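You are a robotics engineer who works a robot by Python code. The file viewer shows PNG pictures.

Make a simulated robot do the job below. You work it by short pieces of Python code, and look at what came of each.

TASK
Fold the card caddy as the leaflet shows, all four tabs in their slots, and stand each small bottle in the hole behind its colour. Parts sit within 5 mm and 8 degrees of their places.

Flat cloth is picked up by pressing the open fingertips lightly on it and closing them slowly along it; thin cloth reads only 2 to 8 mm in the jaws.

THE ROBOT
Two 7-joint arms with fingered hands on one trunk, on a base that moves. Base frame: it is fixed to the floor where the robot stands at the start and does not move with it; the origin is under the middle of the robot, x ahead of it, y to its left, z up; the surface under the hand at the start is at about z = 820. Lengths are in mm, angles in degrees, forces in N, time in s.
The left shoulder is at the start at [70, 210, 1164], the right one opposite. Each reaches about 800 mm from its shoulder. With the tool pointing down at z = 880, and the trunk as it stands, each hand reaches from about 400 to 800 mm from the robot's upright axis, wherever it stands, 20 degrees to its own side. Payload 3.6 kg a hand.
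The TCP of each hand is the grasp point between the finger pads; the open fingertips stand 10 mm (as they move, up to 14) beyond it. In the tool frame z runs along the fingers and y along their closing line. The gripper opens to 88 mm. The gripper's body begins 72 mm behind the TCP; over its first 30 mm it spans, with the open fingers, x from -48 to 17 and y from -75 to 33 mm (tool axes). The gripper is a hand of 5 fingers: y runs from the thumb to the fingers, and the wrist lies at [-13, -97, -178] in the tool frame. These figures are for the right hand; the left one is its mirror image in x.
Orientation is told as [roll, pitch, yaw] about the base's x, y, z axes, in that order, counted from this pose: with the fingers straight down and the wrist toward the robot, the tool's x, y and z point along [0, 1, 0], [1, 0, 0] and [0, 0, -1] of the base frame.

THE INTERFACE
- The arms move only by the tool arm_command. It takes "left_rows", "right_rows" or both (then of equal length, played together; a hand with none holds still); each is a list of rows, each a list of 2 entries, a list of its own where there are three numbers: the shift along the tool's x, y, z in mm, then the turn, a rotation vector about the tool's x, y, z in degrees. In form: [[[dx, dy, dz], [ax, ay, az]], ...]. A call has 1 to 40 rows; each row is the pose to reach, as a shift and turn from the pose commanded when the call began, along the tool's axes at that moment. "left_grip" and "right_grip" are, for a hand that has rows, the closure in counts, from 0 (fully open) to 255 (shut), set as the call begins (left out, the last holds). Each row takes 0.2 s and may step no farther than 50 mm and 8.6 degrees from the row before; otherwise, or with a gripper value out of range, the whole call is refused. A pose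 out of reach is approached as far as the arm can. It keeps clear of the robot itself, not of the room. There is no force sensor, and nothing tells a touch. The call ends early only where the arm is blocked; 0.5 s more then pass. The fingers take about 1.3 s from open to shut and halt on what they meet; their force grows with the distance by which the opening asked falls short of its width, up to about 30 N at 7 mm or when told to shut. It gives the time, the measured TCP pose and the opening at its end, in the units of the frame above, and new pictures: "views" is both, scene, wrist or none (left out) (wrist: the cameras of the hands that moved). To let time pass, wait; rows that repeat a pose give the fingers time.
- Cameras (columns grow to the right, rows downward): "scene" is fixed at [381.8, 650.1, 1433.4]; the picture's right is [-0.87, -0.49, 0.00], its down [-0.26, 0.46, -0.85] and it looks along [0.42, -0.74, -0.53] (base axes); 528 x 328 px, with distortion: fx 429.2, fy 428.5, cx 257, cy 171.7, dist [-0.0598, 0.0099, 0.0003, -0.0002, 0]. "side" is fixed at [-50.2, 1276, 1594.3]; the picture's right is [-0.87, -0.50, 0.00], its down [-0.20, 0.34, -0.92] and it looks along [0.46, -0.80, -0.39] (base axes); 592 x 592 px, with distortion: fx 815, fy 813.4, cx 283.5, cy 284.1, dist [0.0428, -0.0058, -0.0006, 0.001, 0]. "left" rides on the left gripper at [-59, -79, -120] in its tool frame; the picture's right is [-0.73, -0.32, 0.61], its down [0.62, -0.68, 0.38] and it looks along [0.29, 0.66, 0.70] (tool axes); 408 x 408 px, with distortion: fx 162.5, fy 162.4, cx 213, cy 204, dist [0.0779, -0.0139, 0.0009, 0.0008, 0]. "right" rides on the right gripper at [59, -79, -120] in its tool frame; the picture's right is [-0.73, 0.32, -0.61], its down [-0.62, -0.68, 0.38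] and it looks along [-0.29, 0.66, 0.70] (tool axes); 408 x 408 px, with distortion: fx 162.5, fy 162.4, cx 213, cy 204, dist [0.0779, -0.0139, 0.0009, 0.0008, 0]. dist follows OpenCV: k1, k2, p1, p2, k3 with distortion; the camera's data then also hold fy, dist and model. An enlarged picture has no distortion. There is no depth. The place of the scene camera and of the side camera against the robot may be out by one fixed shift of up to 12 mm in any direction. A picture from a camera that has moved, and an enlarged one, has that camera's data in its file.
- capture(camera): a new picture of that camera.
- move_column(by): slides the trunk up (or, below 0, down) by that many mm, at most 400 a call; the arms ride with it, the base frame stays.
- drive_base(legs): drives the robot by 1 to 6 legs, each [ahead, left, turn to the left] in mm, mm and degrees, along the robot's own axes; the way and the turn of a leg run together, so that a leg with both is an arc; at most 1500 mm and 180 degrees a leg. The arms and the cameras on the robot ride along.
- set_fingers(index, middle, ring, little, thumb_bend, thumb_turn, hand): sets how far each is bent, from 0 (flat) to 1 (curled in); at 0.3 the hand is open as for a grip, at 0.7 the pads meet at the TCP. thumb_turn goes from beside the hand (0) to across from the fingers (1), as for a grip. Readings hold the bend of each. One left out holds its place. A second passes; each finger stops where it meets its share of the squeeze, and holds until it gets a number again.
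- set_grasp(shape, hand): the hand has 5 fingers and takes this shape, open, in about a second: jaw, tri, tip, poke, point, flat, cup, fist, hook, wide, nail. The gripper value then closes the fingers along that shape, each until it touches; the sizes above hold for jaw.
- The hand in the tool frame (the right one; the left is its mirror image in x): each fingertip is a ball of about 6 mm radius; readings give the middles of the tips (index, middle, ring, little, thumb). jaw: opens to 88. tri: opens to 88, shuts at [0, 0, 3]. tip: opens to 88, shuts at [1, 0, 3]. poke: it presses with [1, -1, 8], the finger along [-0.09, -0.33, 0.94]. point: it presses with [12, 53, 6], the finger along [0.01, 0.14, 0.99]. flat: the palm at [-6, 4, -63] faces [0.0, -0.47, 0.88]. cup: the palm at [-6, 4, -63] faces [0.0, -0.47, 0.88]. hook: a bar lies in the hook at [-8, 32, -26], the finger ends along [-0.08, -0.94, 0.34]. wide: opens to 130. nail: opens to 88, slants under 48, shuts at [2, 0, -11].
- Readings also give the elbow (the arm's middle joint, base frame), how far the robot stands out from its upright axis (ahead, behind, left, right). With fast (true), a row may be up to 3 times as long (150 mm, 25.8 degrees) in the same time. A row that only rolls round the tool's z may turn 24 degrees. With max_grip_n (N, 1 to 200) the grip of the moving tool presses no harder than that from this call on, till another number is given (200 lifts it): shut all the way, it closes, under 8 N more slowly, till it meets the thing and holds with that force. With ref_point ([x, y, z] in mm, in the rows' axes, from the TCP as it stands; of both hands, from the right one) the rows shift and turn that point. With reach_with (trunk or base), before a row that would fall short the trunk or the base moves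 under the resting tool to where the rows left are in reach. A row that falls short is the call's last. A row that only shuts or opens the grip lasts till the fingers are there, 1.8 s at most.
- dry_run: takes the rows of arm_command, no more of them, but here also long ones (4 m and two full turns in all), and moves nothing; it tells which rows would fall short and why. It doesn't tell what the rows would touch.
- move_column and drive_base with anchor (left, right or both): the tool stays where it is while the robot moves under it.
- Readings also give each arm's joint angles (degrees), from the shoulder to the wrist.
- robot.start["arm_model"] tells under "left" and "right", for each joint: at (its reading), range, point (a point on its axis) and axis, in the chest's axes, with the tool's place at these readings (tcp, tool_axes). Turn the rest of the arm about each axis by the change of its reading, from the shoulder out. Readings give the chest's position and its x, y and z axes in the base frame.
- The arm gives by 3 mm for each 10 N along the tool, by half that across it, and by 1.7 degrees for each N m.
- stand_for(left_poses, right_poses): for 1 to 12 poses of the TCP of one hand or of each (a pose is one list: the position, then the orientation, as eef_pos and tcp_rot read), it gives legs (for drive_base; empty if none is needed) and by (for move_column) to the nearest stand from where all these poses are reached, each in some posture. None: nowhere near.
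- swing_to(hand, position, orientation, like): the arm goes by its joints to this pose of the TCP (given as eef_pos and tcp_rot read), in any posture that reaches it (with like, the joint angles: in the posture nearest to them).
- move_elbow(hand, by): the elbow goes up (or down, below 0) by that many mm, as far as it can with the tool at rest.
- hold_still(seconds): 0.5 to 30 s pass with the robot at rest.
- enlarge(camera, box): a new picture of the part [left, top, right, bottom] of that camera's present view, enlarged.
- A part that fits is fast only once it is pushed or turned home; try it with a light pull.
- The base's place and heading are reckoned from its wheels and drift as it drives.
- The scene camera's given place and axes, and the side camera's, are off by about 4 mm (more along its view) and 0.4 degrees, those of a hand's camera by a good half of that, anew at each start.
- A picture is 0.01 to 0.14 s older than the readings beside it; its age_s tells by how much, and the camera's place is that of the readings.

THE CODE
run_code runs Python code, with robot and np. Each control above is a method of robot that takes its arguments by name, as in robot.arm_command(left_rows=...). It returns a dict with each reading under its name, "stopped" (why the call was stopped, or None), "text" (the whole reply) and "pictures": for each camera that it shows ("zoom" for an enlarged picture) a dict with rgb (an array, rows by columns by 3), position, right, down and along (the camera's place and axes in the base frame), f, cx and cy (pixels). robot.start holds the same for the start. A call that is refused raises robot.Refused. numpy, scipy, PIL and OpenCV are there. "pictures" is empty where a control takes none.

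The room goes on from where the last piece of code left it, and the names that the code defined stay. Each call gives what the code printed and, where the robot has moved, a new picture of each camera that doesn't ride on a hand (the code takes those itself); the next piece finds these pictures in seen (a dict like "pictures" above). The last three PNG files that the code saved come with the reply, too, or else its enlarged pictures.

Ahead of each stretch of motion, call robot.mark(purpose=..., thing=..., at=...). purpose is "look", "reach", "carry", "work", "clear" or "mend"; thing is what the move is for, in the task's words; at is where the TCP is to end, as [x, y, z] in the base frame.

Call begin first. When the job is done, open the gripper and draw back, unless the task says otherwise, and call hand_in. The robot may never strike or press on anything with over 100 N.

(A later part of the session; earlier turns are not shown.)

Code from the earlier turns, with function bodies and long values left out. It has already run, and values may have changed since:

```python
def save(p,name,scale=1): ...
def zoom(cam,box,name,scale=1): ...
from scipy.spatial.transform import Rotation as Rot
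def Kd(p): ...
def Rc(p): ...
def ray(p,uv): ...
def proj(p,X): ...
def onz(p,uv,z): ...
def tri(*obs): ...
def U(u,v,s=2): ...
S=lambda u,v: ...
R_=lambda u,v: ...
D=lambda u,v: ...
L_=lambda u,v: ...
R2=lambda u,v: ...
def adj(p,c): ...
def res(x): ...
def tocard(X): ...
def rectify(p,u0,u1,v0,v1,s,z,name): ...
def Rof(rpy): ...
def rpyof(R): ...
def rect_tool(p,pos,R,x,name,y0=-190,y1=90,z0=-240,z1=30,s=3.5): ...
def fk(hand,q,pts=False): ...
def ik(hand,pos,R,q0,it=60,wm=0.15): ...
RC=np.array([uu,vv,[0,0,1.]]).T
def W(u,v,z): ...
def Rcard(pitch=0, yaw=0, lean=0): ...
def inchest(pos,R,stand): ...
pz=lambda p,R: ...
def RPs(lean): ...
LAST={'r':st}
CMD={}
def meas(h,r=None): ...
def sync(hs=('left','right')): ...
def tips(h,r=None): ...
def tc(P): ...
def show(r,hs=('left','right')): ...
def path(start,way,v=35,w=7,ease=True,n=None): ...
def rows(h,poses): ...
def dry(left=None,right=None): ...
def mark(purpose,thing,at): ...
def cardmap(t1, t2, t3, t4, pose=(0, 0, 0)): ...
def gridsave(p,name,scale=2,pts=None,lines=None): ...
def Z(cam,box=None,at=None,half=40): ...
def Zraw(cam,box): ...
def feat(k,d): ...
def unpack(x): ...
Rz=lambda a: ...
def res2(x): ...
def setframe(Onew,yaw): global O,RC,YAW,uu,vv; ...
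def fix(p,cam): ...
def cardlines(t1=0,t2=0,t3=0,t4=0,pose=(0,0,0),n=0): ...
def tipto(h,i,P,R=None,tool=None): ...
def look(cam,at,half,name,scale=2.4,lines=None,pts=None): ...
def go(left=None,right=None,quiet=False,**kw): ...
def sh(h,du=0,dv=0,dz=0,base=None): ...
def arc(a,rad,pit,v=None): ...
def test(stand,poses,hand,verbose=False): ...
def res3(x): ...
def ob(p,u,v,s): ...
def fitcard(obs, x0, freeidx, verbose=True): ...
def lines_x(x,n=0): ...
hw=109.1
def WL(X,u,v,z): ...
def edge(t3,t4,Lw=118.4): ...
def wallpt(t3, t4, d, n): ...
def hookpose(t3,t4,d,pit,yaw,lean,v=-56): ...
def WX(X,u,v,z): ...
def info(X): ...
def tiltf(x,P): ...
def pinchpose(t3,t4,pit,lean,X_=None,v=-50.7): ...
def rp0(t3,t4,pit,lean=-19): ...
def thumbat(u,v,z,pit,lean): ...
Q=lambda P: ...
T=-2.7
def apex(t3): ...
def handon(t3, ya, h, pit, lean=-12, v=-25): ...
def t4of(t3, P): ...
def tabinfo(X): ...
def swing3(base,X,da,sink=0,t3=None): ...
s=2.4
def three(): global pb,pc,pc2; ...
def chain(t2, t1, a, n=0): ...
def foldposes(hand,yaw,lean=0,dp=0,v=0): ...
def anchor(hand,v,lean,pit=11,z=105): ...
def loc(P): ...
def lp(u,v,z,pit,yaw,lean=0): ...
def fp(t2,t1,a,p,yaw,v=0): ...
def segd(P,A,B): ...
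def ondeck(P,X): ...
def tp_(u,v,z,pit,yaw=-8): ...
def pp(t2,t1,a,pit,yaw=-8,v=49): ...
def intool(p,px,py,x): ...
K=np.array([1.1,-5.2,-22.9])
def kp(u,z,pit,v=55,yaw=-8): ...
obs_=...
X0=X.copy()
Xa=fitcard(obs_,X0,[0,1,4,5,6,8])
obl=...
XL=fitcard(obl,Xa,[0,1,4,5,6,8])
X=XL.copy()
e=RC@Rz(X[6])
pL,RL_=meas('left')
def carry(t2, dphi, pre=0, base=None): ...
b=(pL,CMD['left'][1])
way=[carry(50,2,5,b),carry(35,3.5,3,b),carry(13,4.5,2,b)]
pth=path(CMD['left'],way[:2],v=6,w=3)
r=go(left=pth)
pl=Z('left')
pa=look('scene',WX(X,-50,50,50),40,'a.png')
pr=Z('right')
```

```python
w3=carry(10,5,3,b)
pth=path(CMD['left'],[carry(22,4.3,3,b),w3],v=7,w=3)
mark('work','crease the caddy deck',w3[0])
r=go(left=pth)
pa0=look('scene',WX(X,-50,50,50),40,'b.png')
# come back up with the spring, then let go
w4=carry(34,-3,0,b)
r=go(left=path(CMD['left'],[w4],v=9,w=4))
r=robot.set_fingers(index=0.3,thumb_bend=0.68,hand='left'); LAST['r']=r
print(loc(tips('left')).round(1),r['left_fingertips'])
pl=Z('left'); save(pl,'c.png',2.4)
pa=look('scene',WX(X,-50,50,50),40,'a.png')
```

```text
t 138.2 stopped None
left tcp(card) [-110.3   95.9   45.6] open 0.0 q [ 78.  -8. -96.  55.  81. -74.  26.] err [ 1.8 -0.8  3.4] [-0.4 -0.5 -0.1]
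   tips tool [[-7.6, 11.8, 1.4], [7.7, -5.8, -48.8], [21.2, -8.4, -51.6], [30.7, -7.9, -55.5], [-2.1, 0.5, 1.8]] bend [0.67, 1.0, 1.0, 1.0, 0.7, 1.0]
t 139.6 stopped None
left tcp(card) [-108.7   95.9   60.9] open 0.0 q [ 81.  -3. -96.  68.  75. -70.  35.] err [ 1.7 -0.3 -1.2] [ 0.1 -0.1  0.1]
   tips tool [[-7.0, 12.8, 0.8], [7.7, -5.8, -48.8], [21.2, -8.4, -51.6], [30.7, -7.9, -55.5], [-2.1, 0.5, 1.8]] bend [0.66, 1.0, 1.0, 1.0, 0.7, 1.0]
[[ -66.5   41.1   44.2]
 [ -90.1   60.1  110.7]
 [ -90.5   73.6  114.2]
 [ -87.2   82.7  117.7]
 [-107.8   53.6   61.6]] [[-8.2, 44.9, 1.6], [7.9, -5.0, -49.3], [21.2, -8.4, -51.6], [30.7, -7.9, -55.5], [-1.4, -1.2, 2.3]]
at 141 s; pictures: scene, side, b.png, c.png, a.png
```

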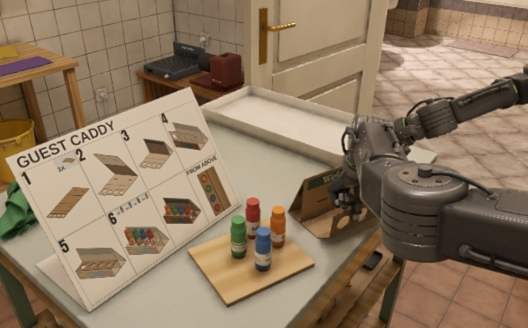

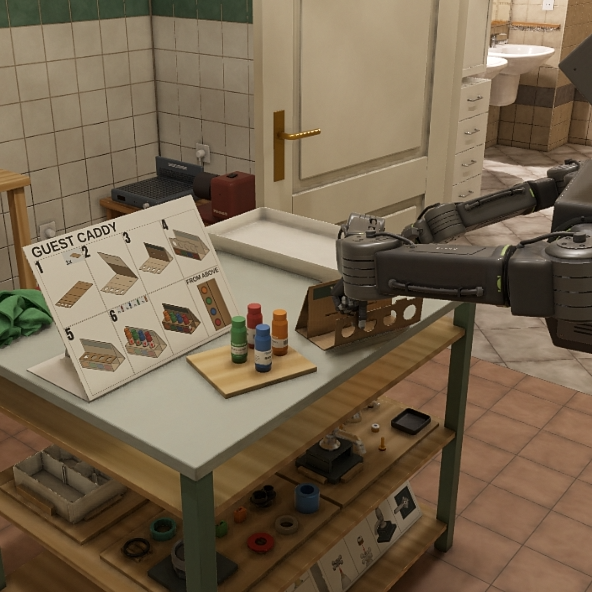

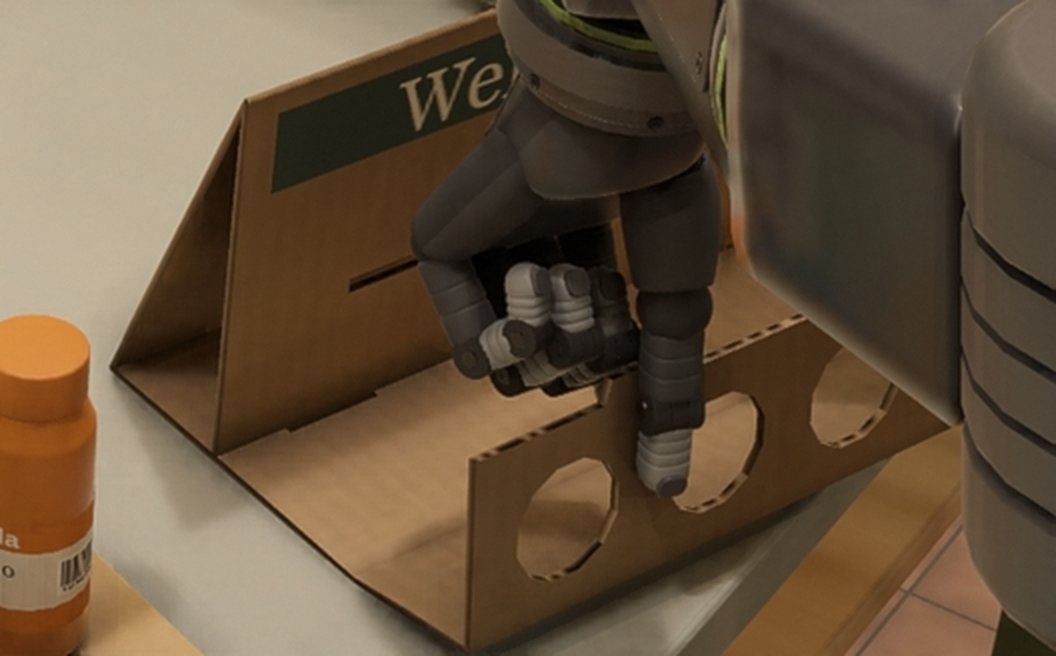

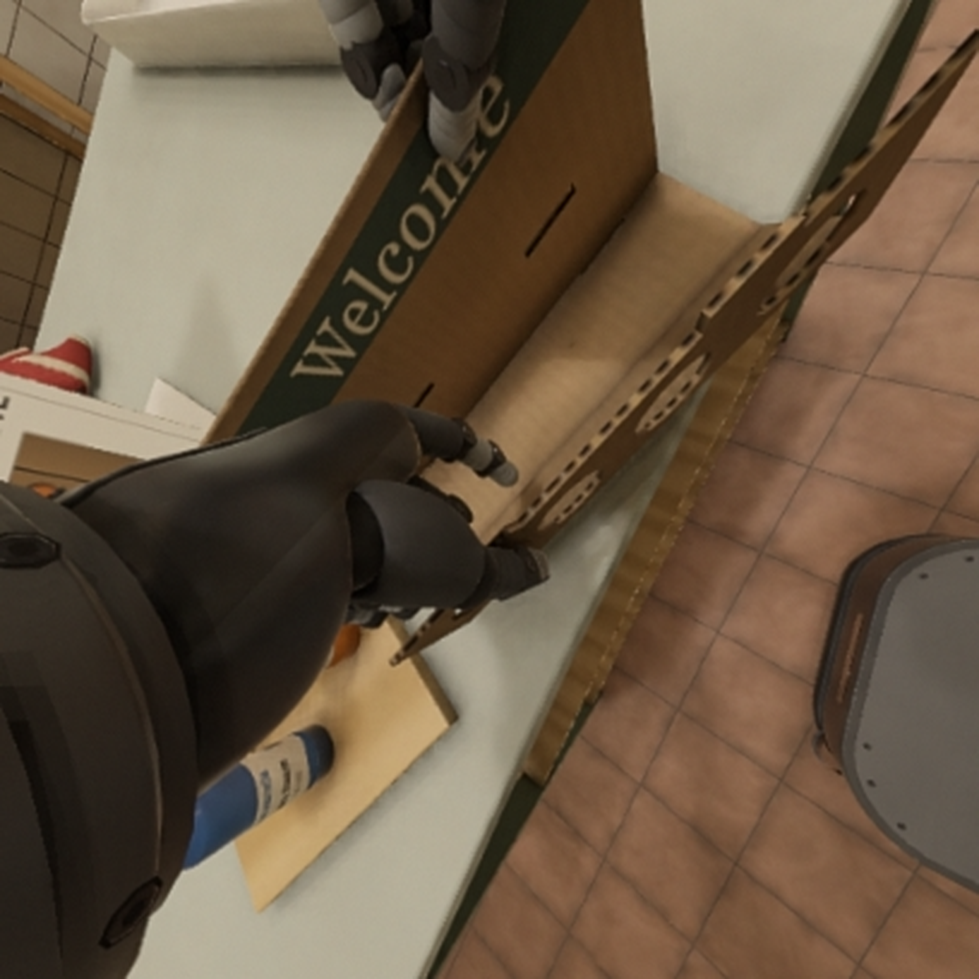

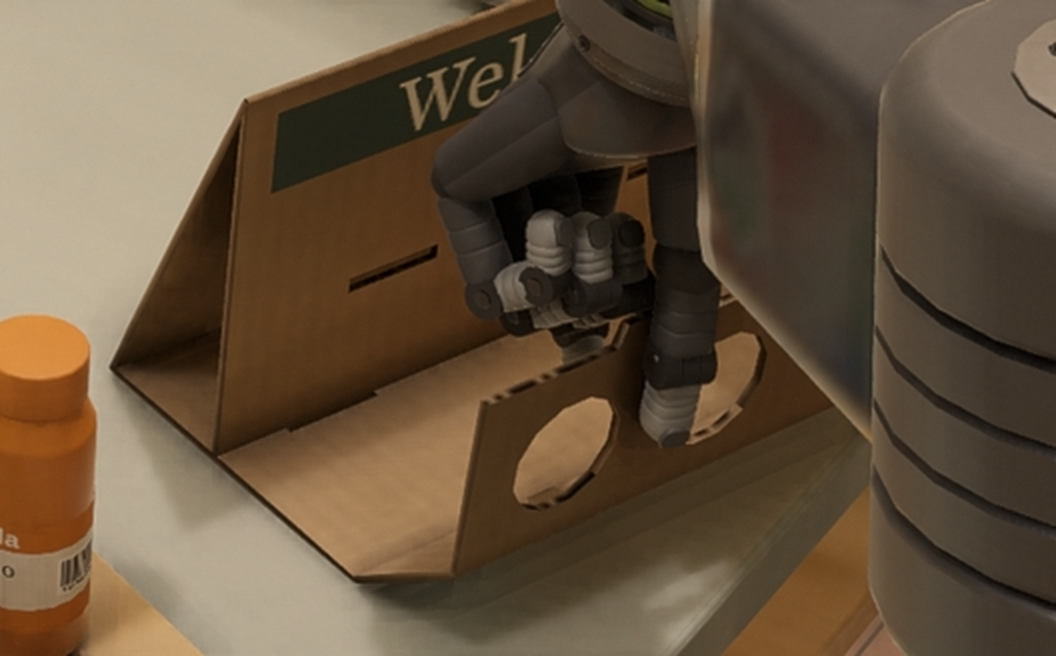

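```python
LT=np.array([-10.,49,1.])
way=[lp(-70,41,76,-15,-8),lp(-84,32,116,5,-9),lp(-128,14,114,28,-11),lp(-128,2,84,48,-13)]
pth=path(CMD['left'],way,v=26,w=6.5)
dry(left=pth)
mark('reach','caddy deck, outer face',way[-1][0])
r=go(left=pth)
print(loc(tips('left')).round(1),r['left_fingertips'])
pl=look('left',tips('left')[0],120,'c.png')
pa=look('scene',WX(X,-50,20,50),50,'a.png')
ps=look('side',WX(X,-50,20,50),58,'b.png')
```

```text
every row is in reach
left fingertips at the last pose, as now bent (base frame): [[508.0, -94.0, 903.0], [466.0, -34.0, 900.0], [471.0, -21.0, 899.0], [475.0, -12.0, 902.0], [490.0, -68.0, 868.0]]
t 144.5 stopped None
left tcp(card) [-171.6   80.2   48.2] open 43.7 q [ 48.  24. -98. 107. -48. -46.  99.] err [-1.2  0.9 -0.1] [-0.1  0.  -0.3]
   tips tool [[-4.4, 49.5, 2.7], [7.6, -6.4, -48.0], [21.2, -8.4, -51.6], [30.7, -7.9, -55.5], [-0.2, -9.0, 2.2]] bend [0.3, 1.0, 1.0, 1.0, 0.68, 1.0]
[[-126.6    7.5   83.1]
 [-196.9   36.4   75.5]
 [-197.7   50.5   76.4]
 [-198.    60.4   79.4]
 [-164.1   20.6   40. ]] [[-4.4, 49.5, 2.7], [7.6, -6.4, -48.0], [21.2, -8.4, -51.6], [30.7, -7.9, -55.5], [-0.2, -9.0, 2.2]]
at 145 s; pictures: scene, side, c.png, a.png, b.png
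```

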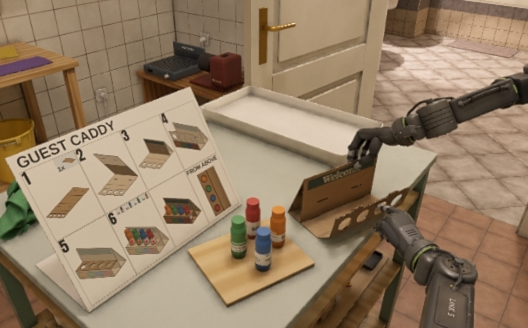

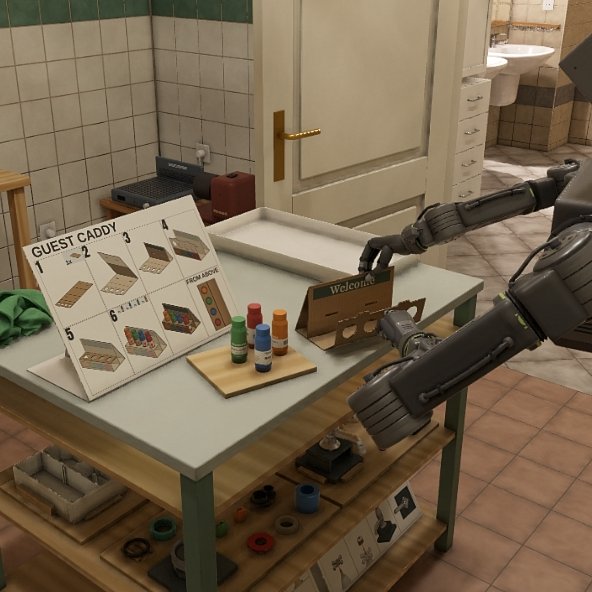

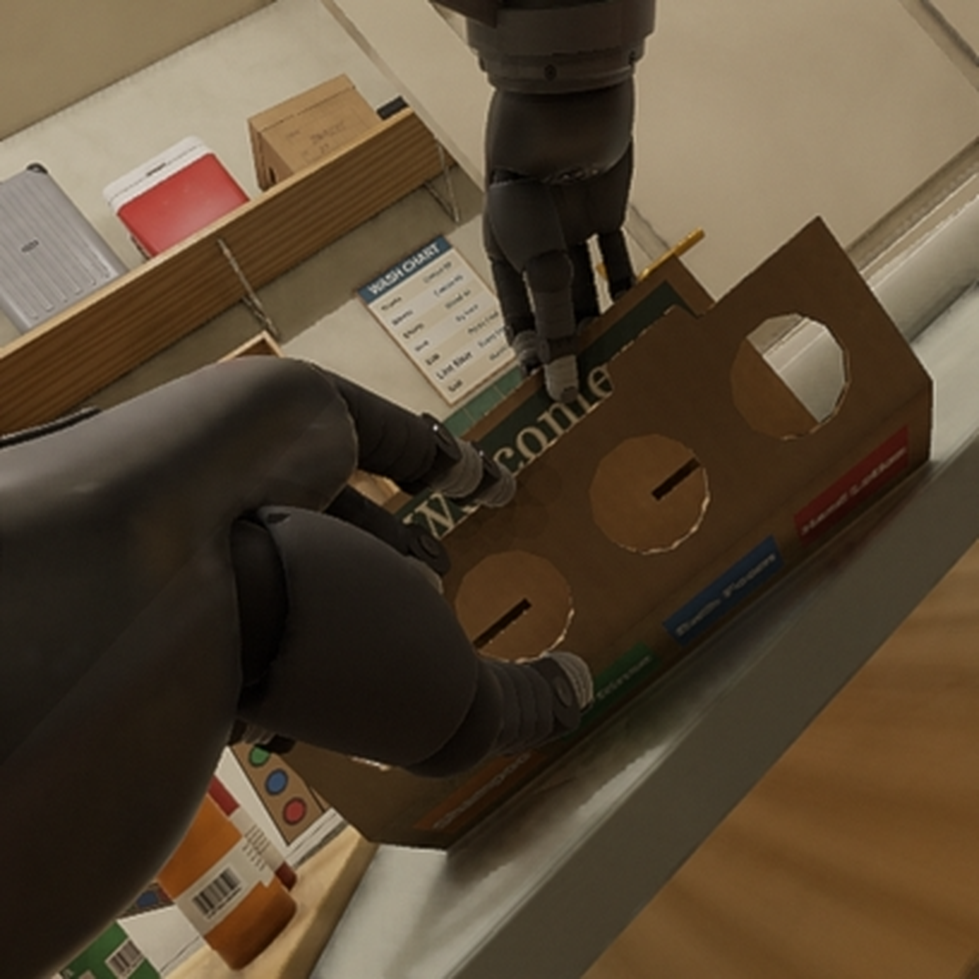

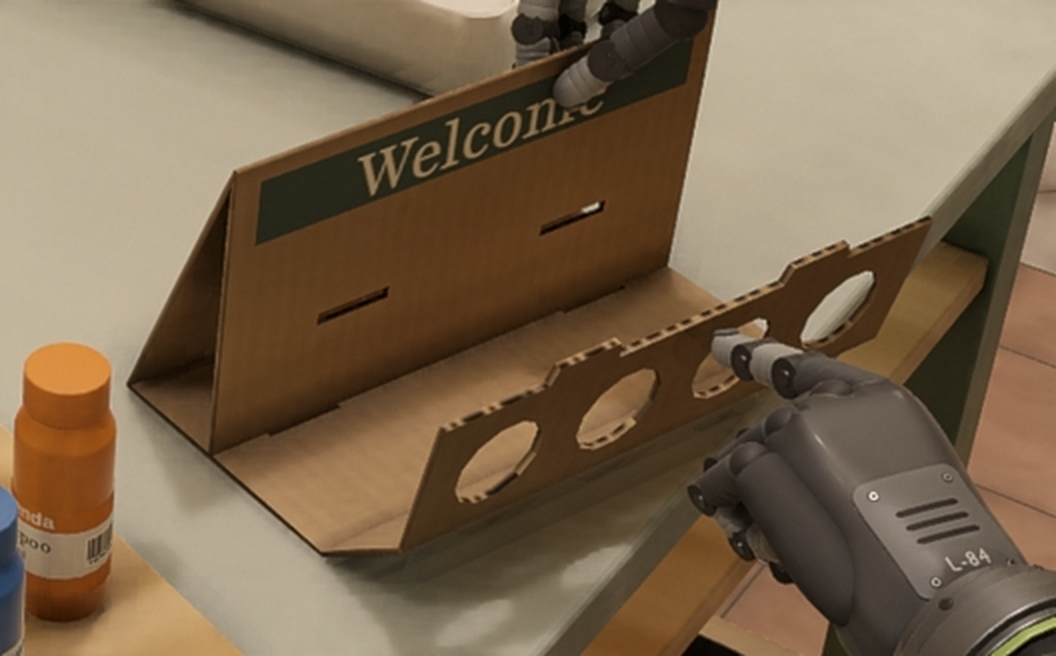

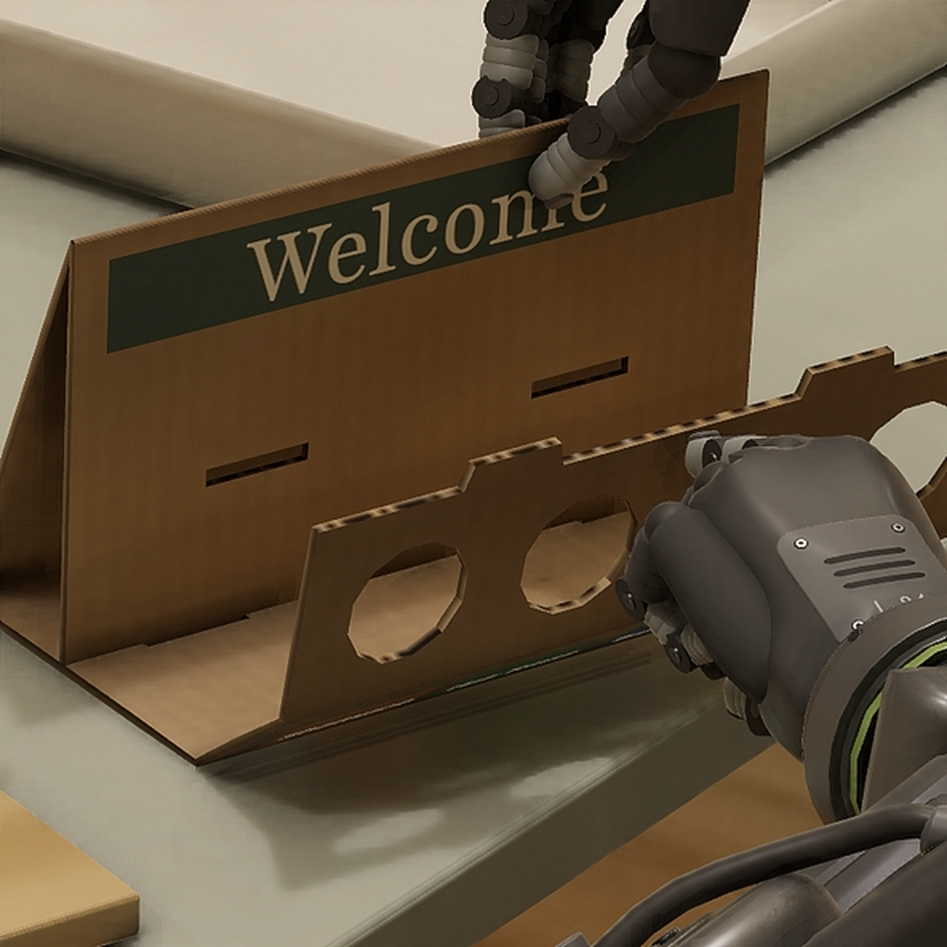

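```python
obs_=[(*ob(pa,127,386,2),(48.6,hw,T)),(*ob(pa,325,556,2),(-59.1,hw,T)),(*ob(pa,447,432,2),(-162.9,hw,T)),(*ob(pa,933,218,2),(-162.9,-hw,T)),(*ob(pa,236,171,2),(179.7,hw,T)),(*ob(pa,213,453,2),(297.9,hw,T)),(*ob(pa,404,553,2),(-104.8,hw,T)),(*ob(pa,669,266,2),(297.9,-hw,T))]
X0=X.copy(); X0[0]=45; X0[1]=35
Xa=fitcard(obs_,X0,[0,1,4,5,6,8])
obl=[(*ob(pl,818,216,s),(-162.9,-hw,T)),(*ob(pl,699,318,s),(-162.9,-66.8,T)),(*ob(pl,679,306,s),(-169.9,-64.0,T)),(*ob(pl,607,368,s),(-169.9,-39.6,T)),(*ob(pl,613,393,s),(-162.9,-36.8,T)),(*ob(pl,933,382,s),(-105,-hw,T)),(*ob(pl,930,463,s),(-59.1,-hw,T)),(*ob(pl,368,841,s),(-105,hw,T)),(*ob(pl,447,851,s),(-59.1,hw,T)),(*ob(pl,677,254,s),(179.7,-hw,T)),(*ob(pl,651,491,s),(253,-35.8,T)),(*ob(pl,526,597,s),(253,35.8,T))]
XL=fitcard(obl,Xa,[0,1,4,5,6,8])
X=XL.copy(); X[8]=0; e=RC@Rz(X[6])
LT=np.array([-4.6,49.5,2.3]); LTH=np.array([-0.2,-9,2.2])
print(ondeck(tips('left')[0],X))
F3=[(X[1],X[0],48,52,-12),(42,49,47.5,50,-12),(55,54,46.5,47,-11),(67,61,45,43,-10),(75,70,43.5,40,-10),(78,81,42,38,-10),(77.5,91,41,37,-10)]
for F_ in F3:
    p,R=fp(*F_); out=[]
    for tp,rad in ((LTH,6.5),([7.7,16.5,-27],8),([21,13,-30],8),([33,8,-36],8),([7.7,-7,-30],7)):
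        P=loc(p+R@np.array(tp,float))[0][[0,2]]; c1=chain(F_[0],F_[1],0)
        out.append(round(min(segd(P,np.array([-59,-1.35]),c1),segd(P,c1,chain(F_[0],F_[1],58)))-1.35-rad))
    print(np.round(F_,1),out,'ball',chain(F_[0],F_[1],F_[2],7.35).round(1),'tab',chain(F_[0],F_[1],65).round(1),'thumb',loc(p+R@LTH)[0].round(0))
```

```text
t1,t2,t3,t4,u,v,yaw,tilt,dz [ 40.3  37.3 112.2 158.4 -24.4  19.4 -17.    0.    1.5   0. ] res mm [0.6 1.  0.1 0.1 0.5 1.  0.7 1. ]
t1,t2,t3,t4,u,v,yaw,tilt,dz [ 39.   37.2 112.2 158.4 -24.9  14.2 -17.6   0.    0.6   0. ] res mm [0.7 0.7 1.  0.5 0.4 0.4 0.3 0.5 0.8 2.2 0.8 0.1]
[62.5  6.5 16.5]
[ 37.2  39.   48.   52.  -12. ] [44, 39, 40, 46, 60] ball [-114.2   71.2] tab [-111.1   89.5] thumb [-149.   12.   25.]
[ 42.   49.   47.5  50.  -12. ] [35, 38, 40, 45, 56] ball [-99.6  77. ] tab [-92.   94.4] thumb [-136.   12.   32.]
[ 55.   54.   46.5  47.  -11. ] [23, 35, 37, 42, 48] ball [-77.1  82.6] tab [-64.2  97.7] thumb [-116.   12.   40.]
[ 67  61  45  43 -10] [12, 30, 32, 36, 37] ball [-55.   80.9] tab [-36.9  92.1] thumb [-96.  12.  41.]
[ 75.   70.   43.5  40.  -10. ] [5, 23, 24, 28, 27] ball [-39.5  74. ] tab [-17.6  80.3] thumb [-83.  12.  36.]
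[ 78  81  42  38 -10] [3, 15, 16, 20, 19] ball [-32.   65.5] tab [-7.9 66.8] thumb [-77.  12.  30.]
[ 77.5  91.   41.   37.  -10. ] [3, 10, 10, 14, 15] ball [-30.2  58.8] tab [-5.2 56.4] thumb [-76.  12.  24.]
at 145 s; pictures: none, as the robot has not moved
```

```python
q=chain(X[1],X[0],49,10)
way=[lp(q[0],0,q[1],52,-12)]+[fp(*F_) for F_ in F3[1:6]]
pth=path(CMD['left'],way,v=13,w=4)
mark('work','fold the caddy front up and the deck down',way[-1][0])
r=go(left=pth)
print(loc(tips('left')).round(1),r['left_fingertips'])
pl=look('left',tips('left')[0],110,'c.png')
pa=look('scene',WX(X,-30,30,50),42,'a.png')
ps=look('side',WX(X,-30,40,50),50,'b.png')
```

```text
t 147.1 stopped None
left tcp(card) [-88.2  47.6  40. ] open 41.5 q [ 57.  11. -97.  90. -25. -42.  92.] err [0.8 0.8 3.2] [-0.3 -0.5 -0.1]
   tips tool [[-5.1, 47.3, 3.0], [7.6, -6.4, -48.0], [21.2, -8.4, -51.6], [30.7, -7.9, -55.5], [-0.2, -9.0, 2.2]] bend [0.32, 1.0, 1.0, 1.0, 0.68, 1.0]
[[ -33.1    0.8   67.1]
 [-103.5   26.2   73.5]
 [-104.9   40.3   75. ]
 [-105.2   50.    78.4]
 [ -76.1   13.4   32.6]] [[-5.1, 47.3, 3.0], [7.6, -6.4, -48.0], [21.2, -8.4, -51.6], [30.7, -7.9, -55.5], [-0.2, -9.0, 2.2]]
at 147 s; pictures: scene, side, c.png, a.png, b.png
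```

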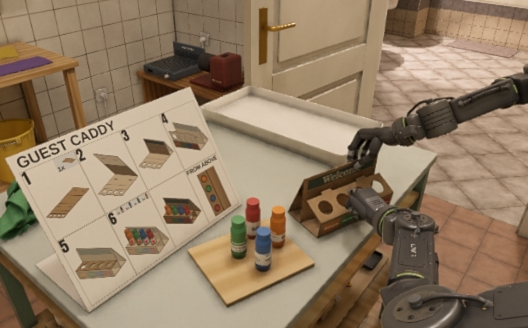

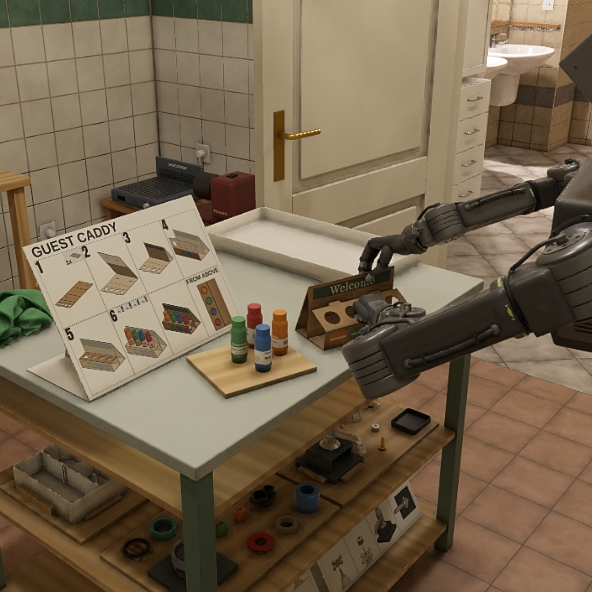

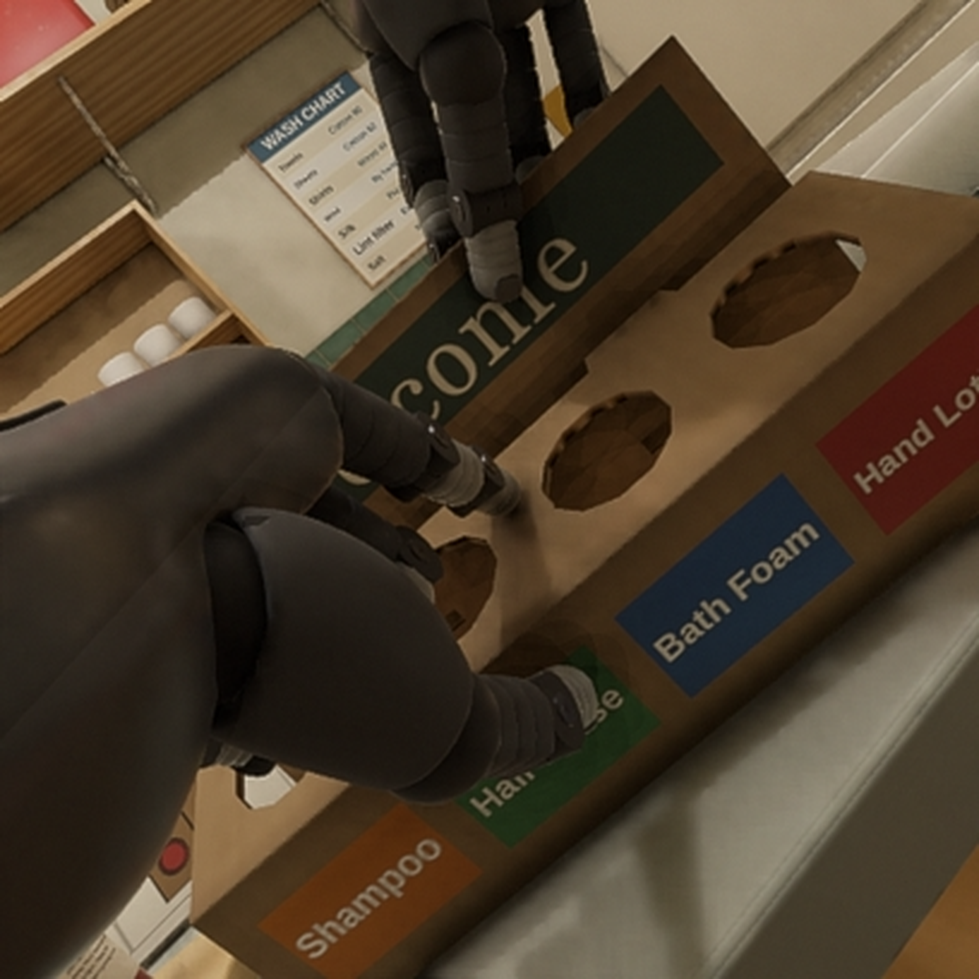

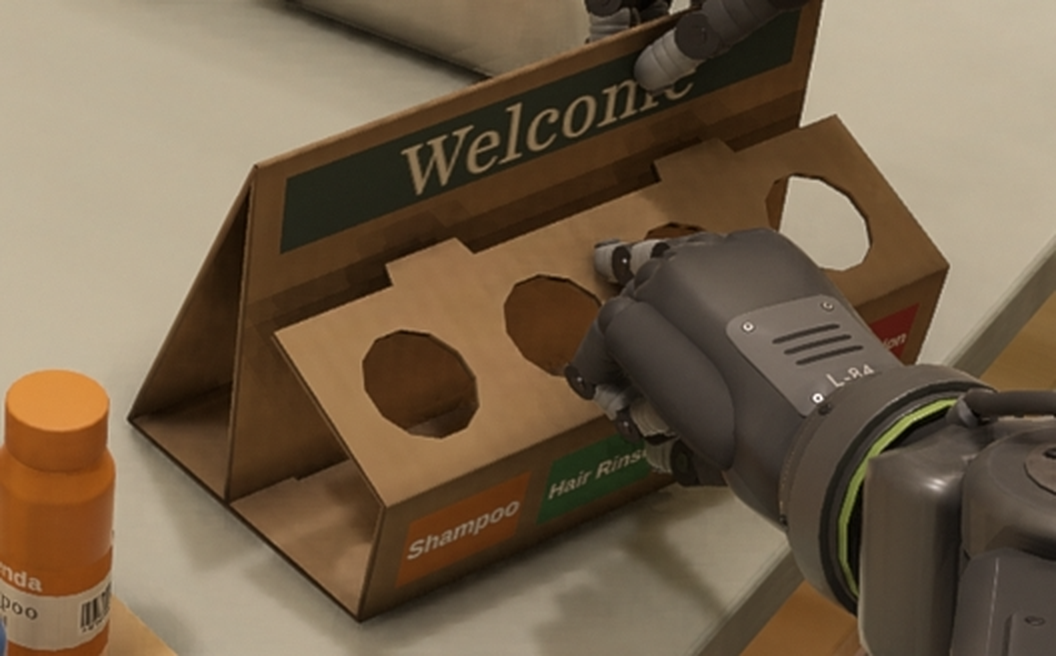

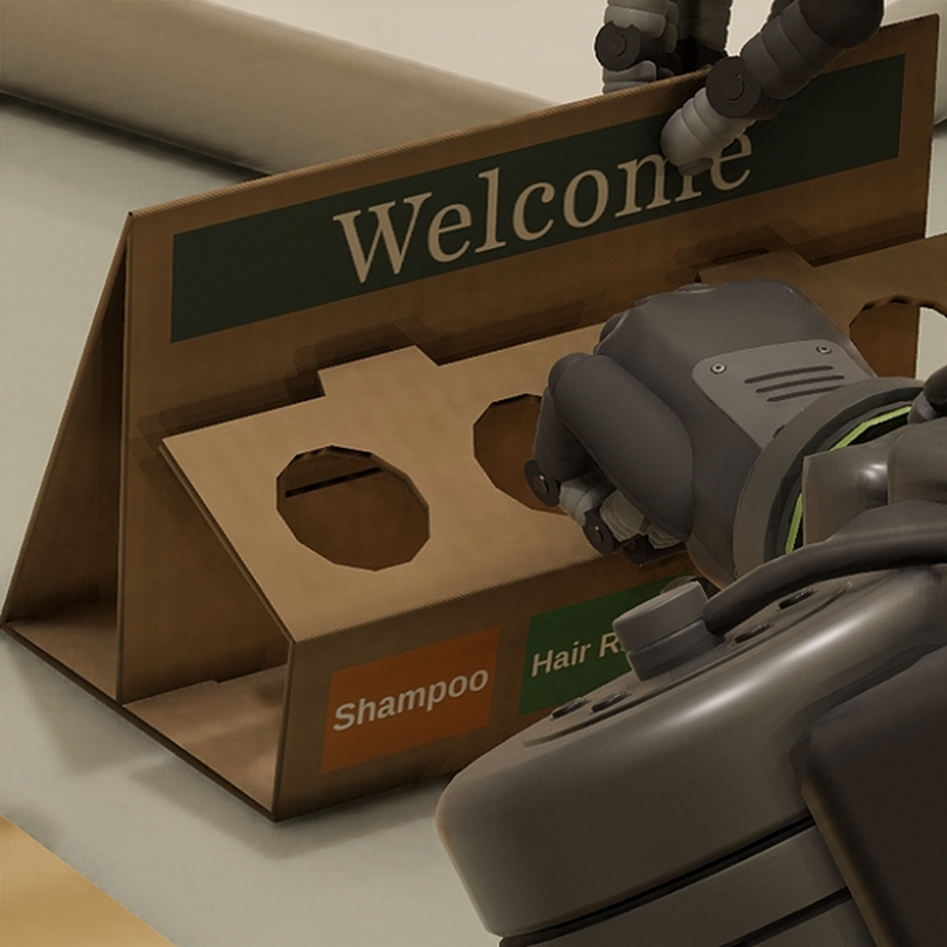

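```python
obs_=[(*ob(pa,127,421,2),(48.6,hw,T)),(*ob(pa,361,623,2),(-59.1,hw,T)),(*ob(pa,275,332,2),(-162.9,hw,T)),(*ob(pa,837,115,2),(-162.9,-hw,T)),(*ob(pa,257,167,2),(179.7,hw,T)),(*ob(pa,229,502,2),(297.9,hw,T)),(*ob(pa,386,507,2),(-105,hw,T)),(*ob(pa,950,266,2),(-105,-hw,T))]
obd=[(*ob(ps,276,823,1.6),(-59.1,hw,T)),(*ob(ps,162,438,1.6),(-162.9,hw,T)),(*ob(ps,133,212,1.6),(179.7,hw,T)),(*ob(ps,938,14,1.6),(179.7,-hw,T)),(*ob(ps,121,705,1.6),(297.9,hw,T)),(*ob(ps,297,644,1.6),(-105,hw,T)),(*ob(ps,316,372,1.6),(-169.9,64,T)),(*ob(ps,414,346,1.6),(-169.9,39.6,T))]
X0=X.copy(); X0[0]=70; X0[1]=82
Xs=fitcard(obs_,X0,[0,1,4,5,6,8]); Xd=fitcard(obd,X0,[0,1,4,5,6,8]); Xa=fitcard(obs_+obd,X0,[0,1,4,5,6,7,8,9])
obl=[(*ob(pl,807,170,s),(-162.9,-hw,T)),(*ob(pl,678,290,s),(-162.9,-66.8,T)),(*ob(pl,659,290,s),(-169.9,-64.0,T)),(*ob(pl,585,358,s),(-169.9,-39.6,T)),(*ob(pl,586,376,s),(-162.9,-36.8,T)),(*ob(pl,191,920,s),(-105,hw,T)),(*ob(pl,672,35,s),(179.7,-hw,T))]
Xl=Xd.copy(); Xl[8]=0; Xl=fitcard(obl,Xl,[4,5,6,8])
X=Xl.copy(); X[8]=0; e=RC@Rz(X[6])
print(ondeck(tips('left')[0],X),'tab',chain(X[1],X[0],65),'thumb',loc(tips('left')[4]))
p3=look('right',WX(X,-10,0,60),100,'a.png')
```

```text
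t1,t2,t3,t4,u,v,yaw,tilt,dz [ 72.7  80.  112.2 158.4 -23.9  18.9 -17.4   0.    0.3   0. ] res mm [0.5 1.1 0.4 0.2 0.4 0.5 0.2 0.2]
t1,t2,t3,t4,u,v,yaw,tilt,dz [ 72.7  80.4 112.2 158.4 -28.8  24.8 -17.3   0.    3.6   0. ] res mm [0.5 0.5 0.3 0.2 0.5 0.7 1.  0.4]
t1,t2,t3,t4,u,v,yaw,tilt,dz [ 72.6  80.3 112.2 158.4 -23.8  18.6 -17.4   0.2  -0.2  -0.1] res mm [0.7 1.  0.6 0.1 0.2 0.5 0.1 0.2 0.7 0.4 0.3 0.5 0.7 0.9 1.  0.4]
t1,t2,t3,t4,u,v,yaw,tilt,dz [ 72.7  80.4 112.2 158.4 -23.7  13.9 -18.    0.   -0.5   0. ] res mm [0.5 0.4 1.  0.3 0.8 0.  0.4]
[39.3  0.5  6.1] tab [-8.8 73.4] thumb [[-77.4  12.8  32.6]]
at 147 s; pictures: a.png
```

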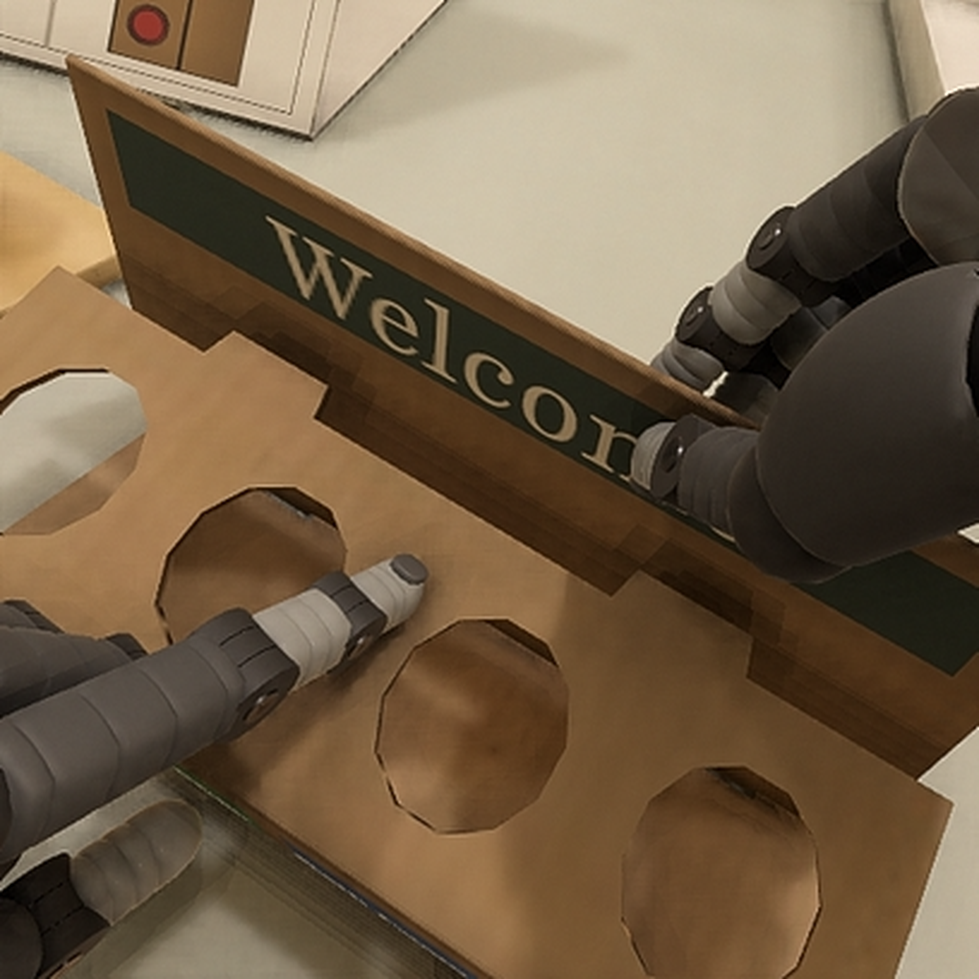

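```python
def lmove(du,dz,dv=0,base=None):
    p,R=base or CMD['left']; return (p+e@np.array([du,dv,dz],float),R)
b0=chain(X[1],X[0],39.3,6.1)
ts=[(80.3,84,38.2),(80.2,96.5,36.9)]
way=[lmove(*(chain(*t_,6.1)-b0)) for t_ in ts]
print([ (chain(*t_,6.1)-b0).round(1) for t_ in ts],[chain(t_[0],t_[1],65).round(1) for t_ in ts])
mark('work','deck tabs into the wall slots',way[-1][0])
r=go(left=path(CMD['left'],way,v=6))
print(loc(tips('left')).round(1),r['left_fingertips'])
p3=look('right',WX(X,-10,0,45),90,'c.png')
pa=look('scene',WX(X,-20,50,45),30,'a.png')
ps=look('side',WX(X,-20,60,50),40,'b.png')
```

```text
[array([ 2.8, -7.1]), array([  4.1, -15.1])] [array([-4.2, 61.5]), array([-1.9, 47.6])]
t 148.5 stopped None
left tcp(card) [-85.5  45.5  27.5] open 48.0 q [ 54.  10. -96.  86. -29. -40.  94.] err [-0.4  0.1  5.7] [-0.6 -1.  -0.1]
   tips tool [[-5.9, 52.6, 0.9], [7.6, -6.4, -48.0], [21.2, -8.4, -51.6], [30.7, -7.9, -55.5], [-0.2, -9.0, 2.2]] bend [0.27, 1.0, 1.0, 1.0, 0.68, 1.0]
[[ -28.8   -1.8   60. ]
 [-102.1   24.5   60.6]
 [-103.5   38.5   62.1]
 [-104.    48.2   65.4]
 [ -74.1   11.7   20.1]] [[-5.9, 52.6, 0.9], [7.6, -6.4, -48.0], [21.2, -8.4, -51.6], [30.7, -7.9, -55.5], [-0.2, -9.0, 2.2]]
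at 148 s; pictures: scene, side, c.png, a.png, b.png
```

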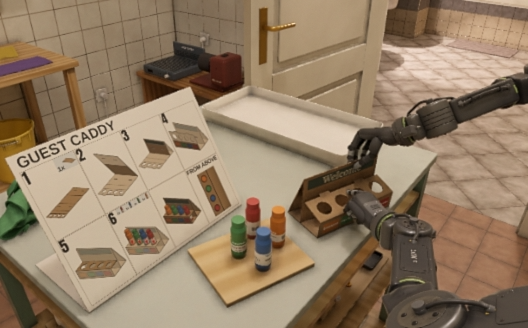

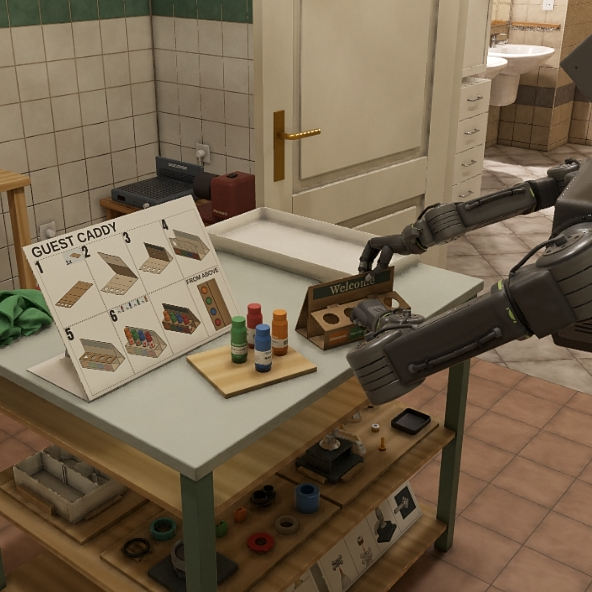

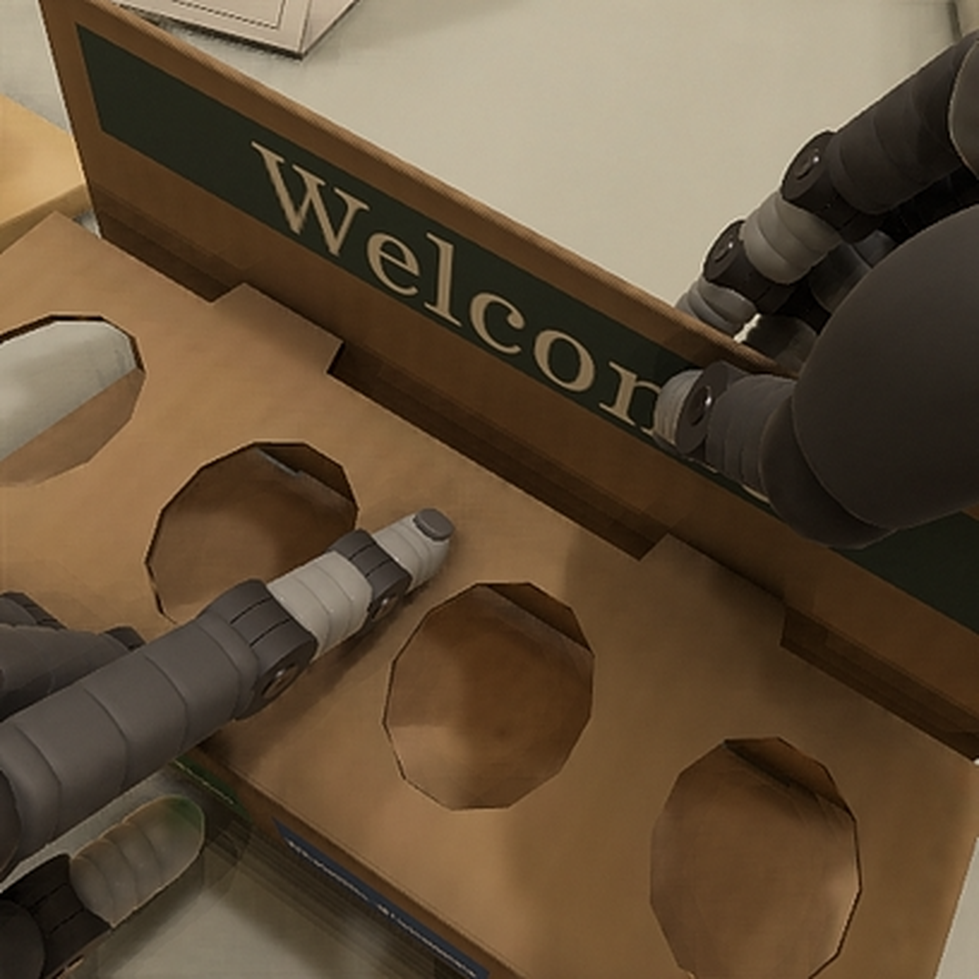

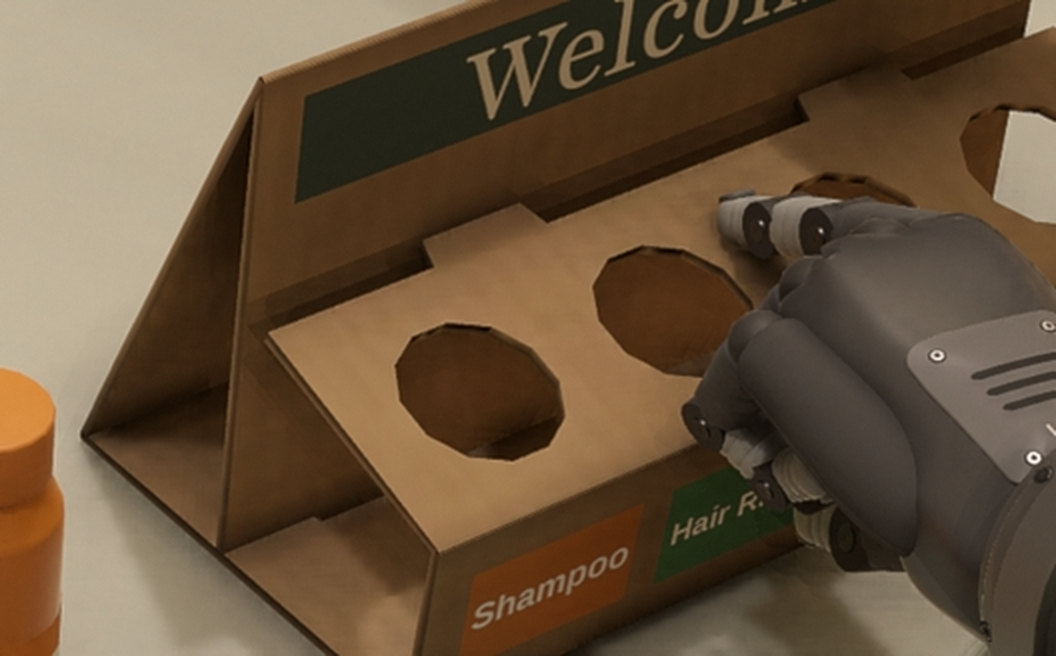

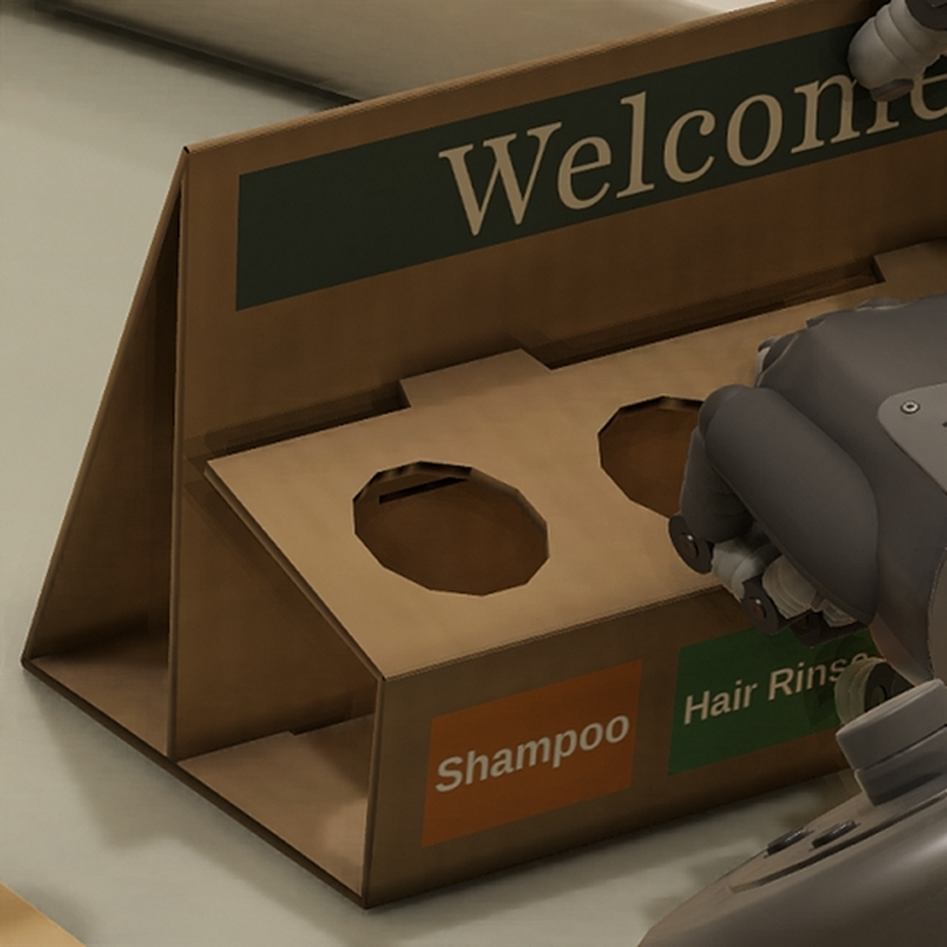

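```python
def fitdeck(obr,obs_,obd,X0):
    out=[]
    for o_ in (obr,obs_,obd):
        if o_:
            x=fitcard(o_,X0,[0,1,4,5,6,8]); print('   tab',chain(x[1],x[0],65).round(1)); out.append(x)
    return out
obr=[(*ob(p3,56,211,s),(-162.9,hw,T)),(*ob(p3,212,303,s),(-162.9,66.8,T)),(*ob(p3,244,282,s),(-169.9,64,T)),(*ob(p3,343,341,s),(-169.9,39.6,T)),(*ob(p3,327,372,s),(-162.9,36.8,T)),(*ob(p3,640,561,s),(-162.9,-36.8,T)),(*ob(p3,667,533,s),(-169.9,-39.6,T)),(*ob(p3,785,603,s),(-169.9,-64,T)),(*ob(p3,780,645,s),(-162.9,-66.8,T))]
obs_=[(*ob(pa,80,437,2),(48.6,hw,T)),(*ob(pa,269,333,2),(-162.9,hw,T)),(*ob(pa,262,78,2),(179.7,hw,T)),(*ob(pa,222,554,2),(297.9,hw,T)),(*ob(pa,441,556,2),(-105,hw,T)),(*ob(pa,422,240,2),(-169.9,64,T)),(*ob(pa,519,203,2),(-169.9,39.6,T)),(*ob(pa,798,96,2),(-169.9,-39.6,T))]
obd=[(*ob(ps,368,908,1.6),(-59.1,hw,T)),(*ob(ps,208,462,1.6),(-162.9,hw,T)),(*ob(ps,189,148,1.6),(179.7,hw,T)),(*ob(ps,175,762,1.6),(297.9,hw,T)),(*ob(ps,386,680,1.6),(-105,hw,T)),(*ob(ps,399,380,1.6),(-169.9,64,T)),(*ob(ps,521,348,1.6),(-169.9,39.6,T)),(*ob(ps,21,668,1.6),(48.6,hw,T)),(*ob(ps,874,255,1.6),(-169.9,-39.6,T))]
X0=X.copy(); X0[0]=83
Xs,Xd=fitdeck(None,obs_,obd,X0)
Xr=Xd.copy(); Xr[8]=0; Xr=fitcard(obr,Xr,[4,5,6,8])
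X=Xr.copy(); X[8]=0; e=RC@Rz(X[6]); print(ondeck(tips('left')[0],X),loc(tips('left')[4]))
```

```text
t1,t2,t3,t4,u,v,yaw,tilt,dz [ 79.9  81.6 112.2 158.4 -23.3  19.6 -17.1   0.    0.8   0. ] res mm [0.3 0.4 0.4 0.2 0.8 0.6 0.6 0.6]
   tab [-4.  64.6]
t1,t2,t3,t4,u,v,yaw,tilt,dz [ 79.4  82.4 112.2 158.4 -24.8  20.7 -17.    0.    1.1   0. ] res mm [0.6 0.2 0.4 0.3 0.6 0.6 0.9 0.4 0.3]
   tab [-3.4 64.5]
t1,t2,t3,t4,u,v,yaw,tilt,dz [ 79.4  82.4 112.2 158.4 -24.6  15.2 -17.4   0.   -1.6   0. ] res mm [0.2 0.4 0.7 0.8 0.2 0.1 0.9 0.4 0.1]
[40.6 -2.4  3.3] [[-72.8  11.6  20.1]]
at 148 s; pictures: none, as the robot has not moved
```

```python
def lturn(du,dz,dpit,dv=0,tool=None):
    p,R=CMD['left']; t=np.array(LAST['r']['left_fingertips'][0]) if tool is None else np.array(tool)
    Rn=Rot.from_rotvec(e[:,1]*np.radians(-dpit)).as_matrix()@R
    return (p+R@t-Rn@t+e@np.array([du,dv,dz],float),Rn)
w=lturn(-0.3,-9.5,-12,1.0)
print((e.T@w[1][:,2]).round(2), loc(w[0]+w[1]@LTH))
mark('work','deck tabs into the wall slots',w[0])
r=go(left=path(CMD['left'],[w],n=5))
print(loc(tips('left')).round(1),r['left_fingertips'])
p3=look('right',WX(X,-10,0,45),90,'c.png')
pa=look('scene',WX(X,-20,50,45),30,'a.png')
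ps=look('side',WX(X,-20,60,50),40,'b.png')
```

```text
[ 0.4 -0.1 -0.9] [[-79.9  12.6  15.4]]
t 150.0 stopped None
left tcp(card) [-91.   47.8  26.2] open 48.7 q [  63.    9. -100.   88.   -4.  -42.   85.] err [-0.5 -0.4  4.9] [-0.5 -1.   0.2]
   tips tool [[-5.7, 53.8, -0.2], [7.6, -6.4, -48.0], [21.2, -8.4, -51.6], [30.7, -7.9, -55.5], [-0.2, -9.0, 2.2]] bend [0.26, 1.0, 1.0, 1.0, 0.68, 1.0]
[[ -27.    -1.6   51.2]
 [ -98.9   25.    65.6]
 [-100.    39.1   67.3]
 [ -99.6   48.8   70.7]
 [ -80.1   12.1   20.1]] [[-5.7, 53.8, -0.2], [7.6, -6.4, -48.0], [21.2, -8.4, -51.6], [30.7, -7.9, -55.5], [-0.2, -9.0, 2.2]]
at 150 s; pictures: scene, side, c.png, a.png, b.png
```

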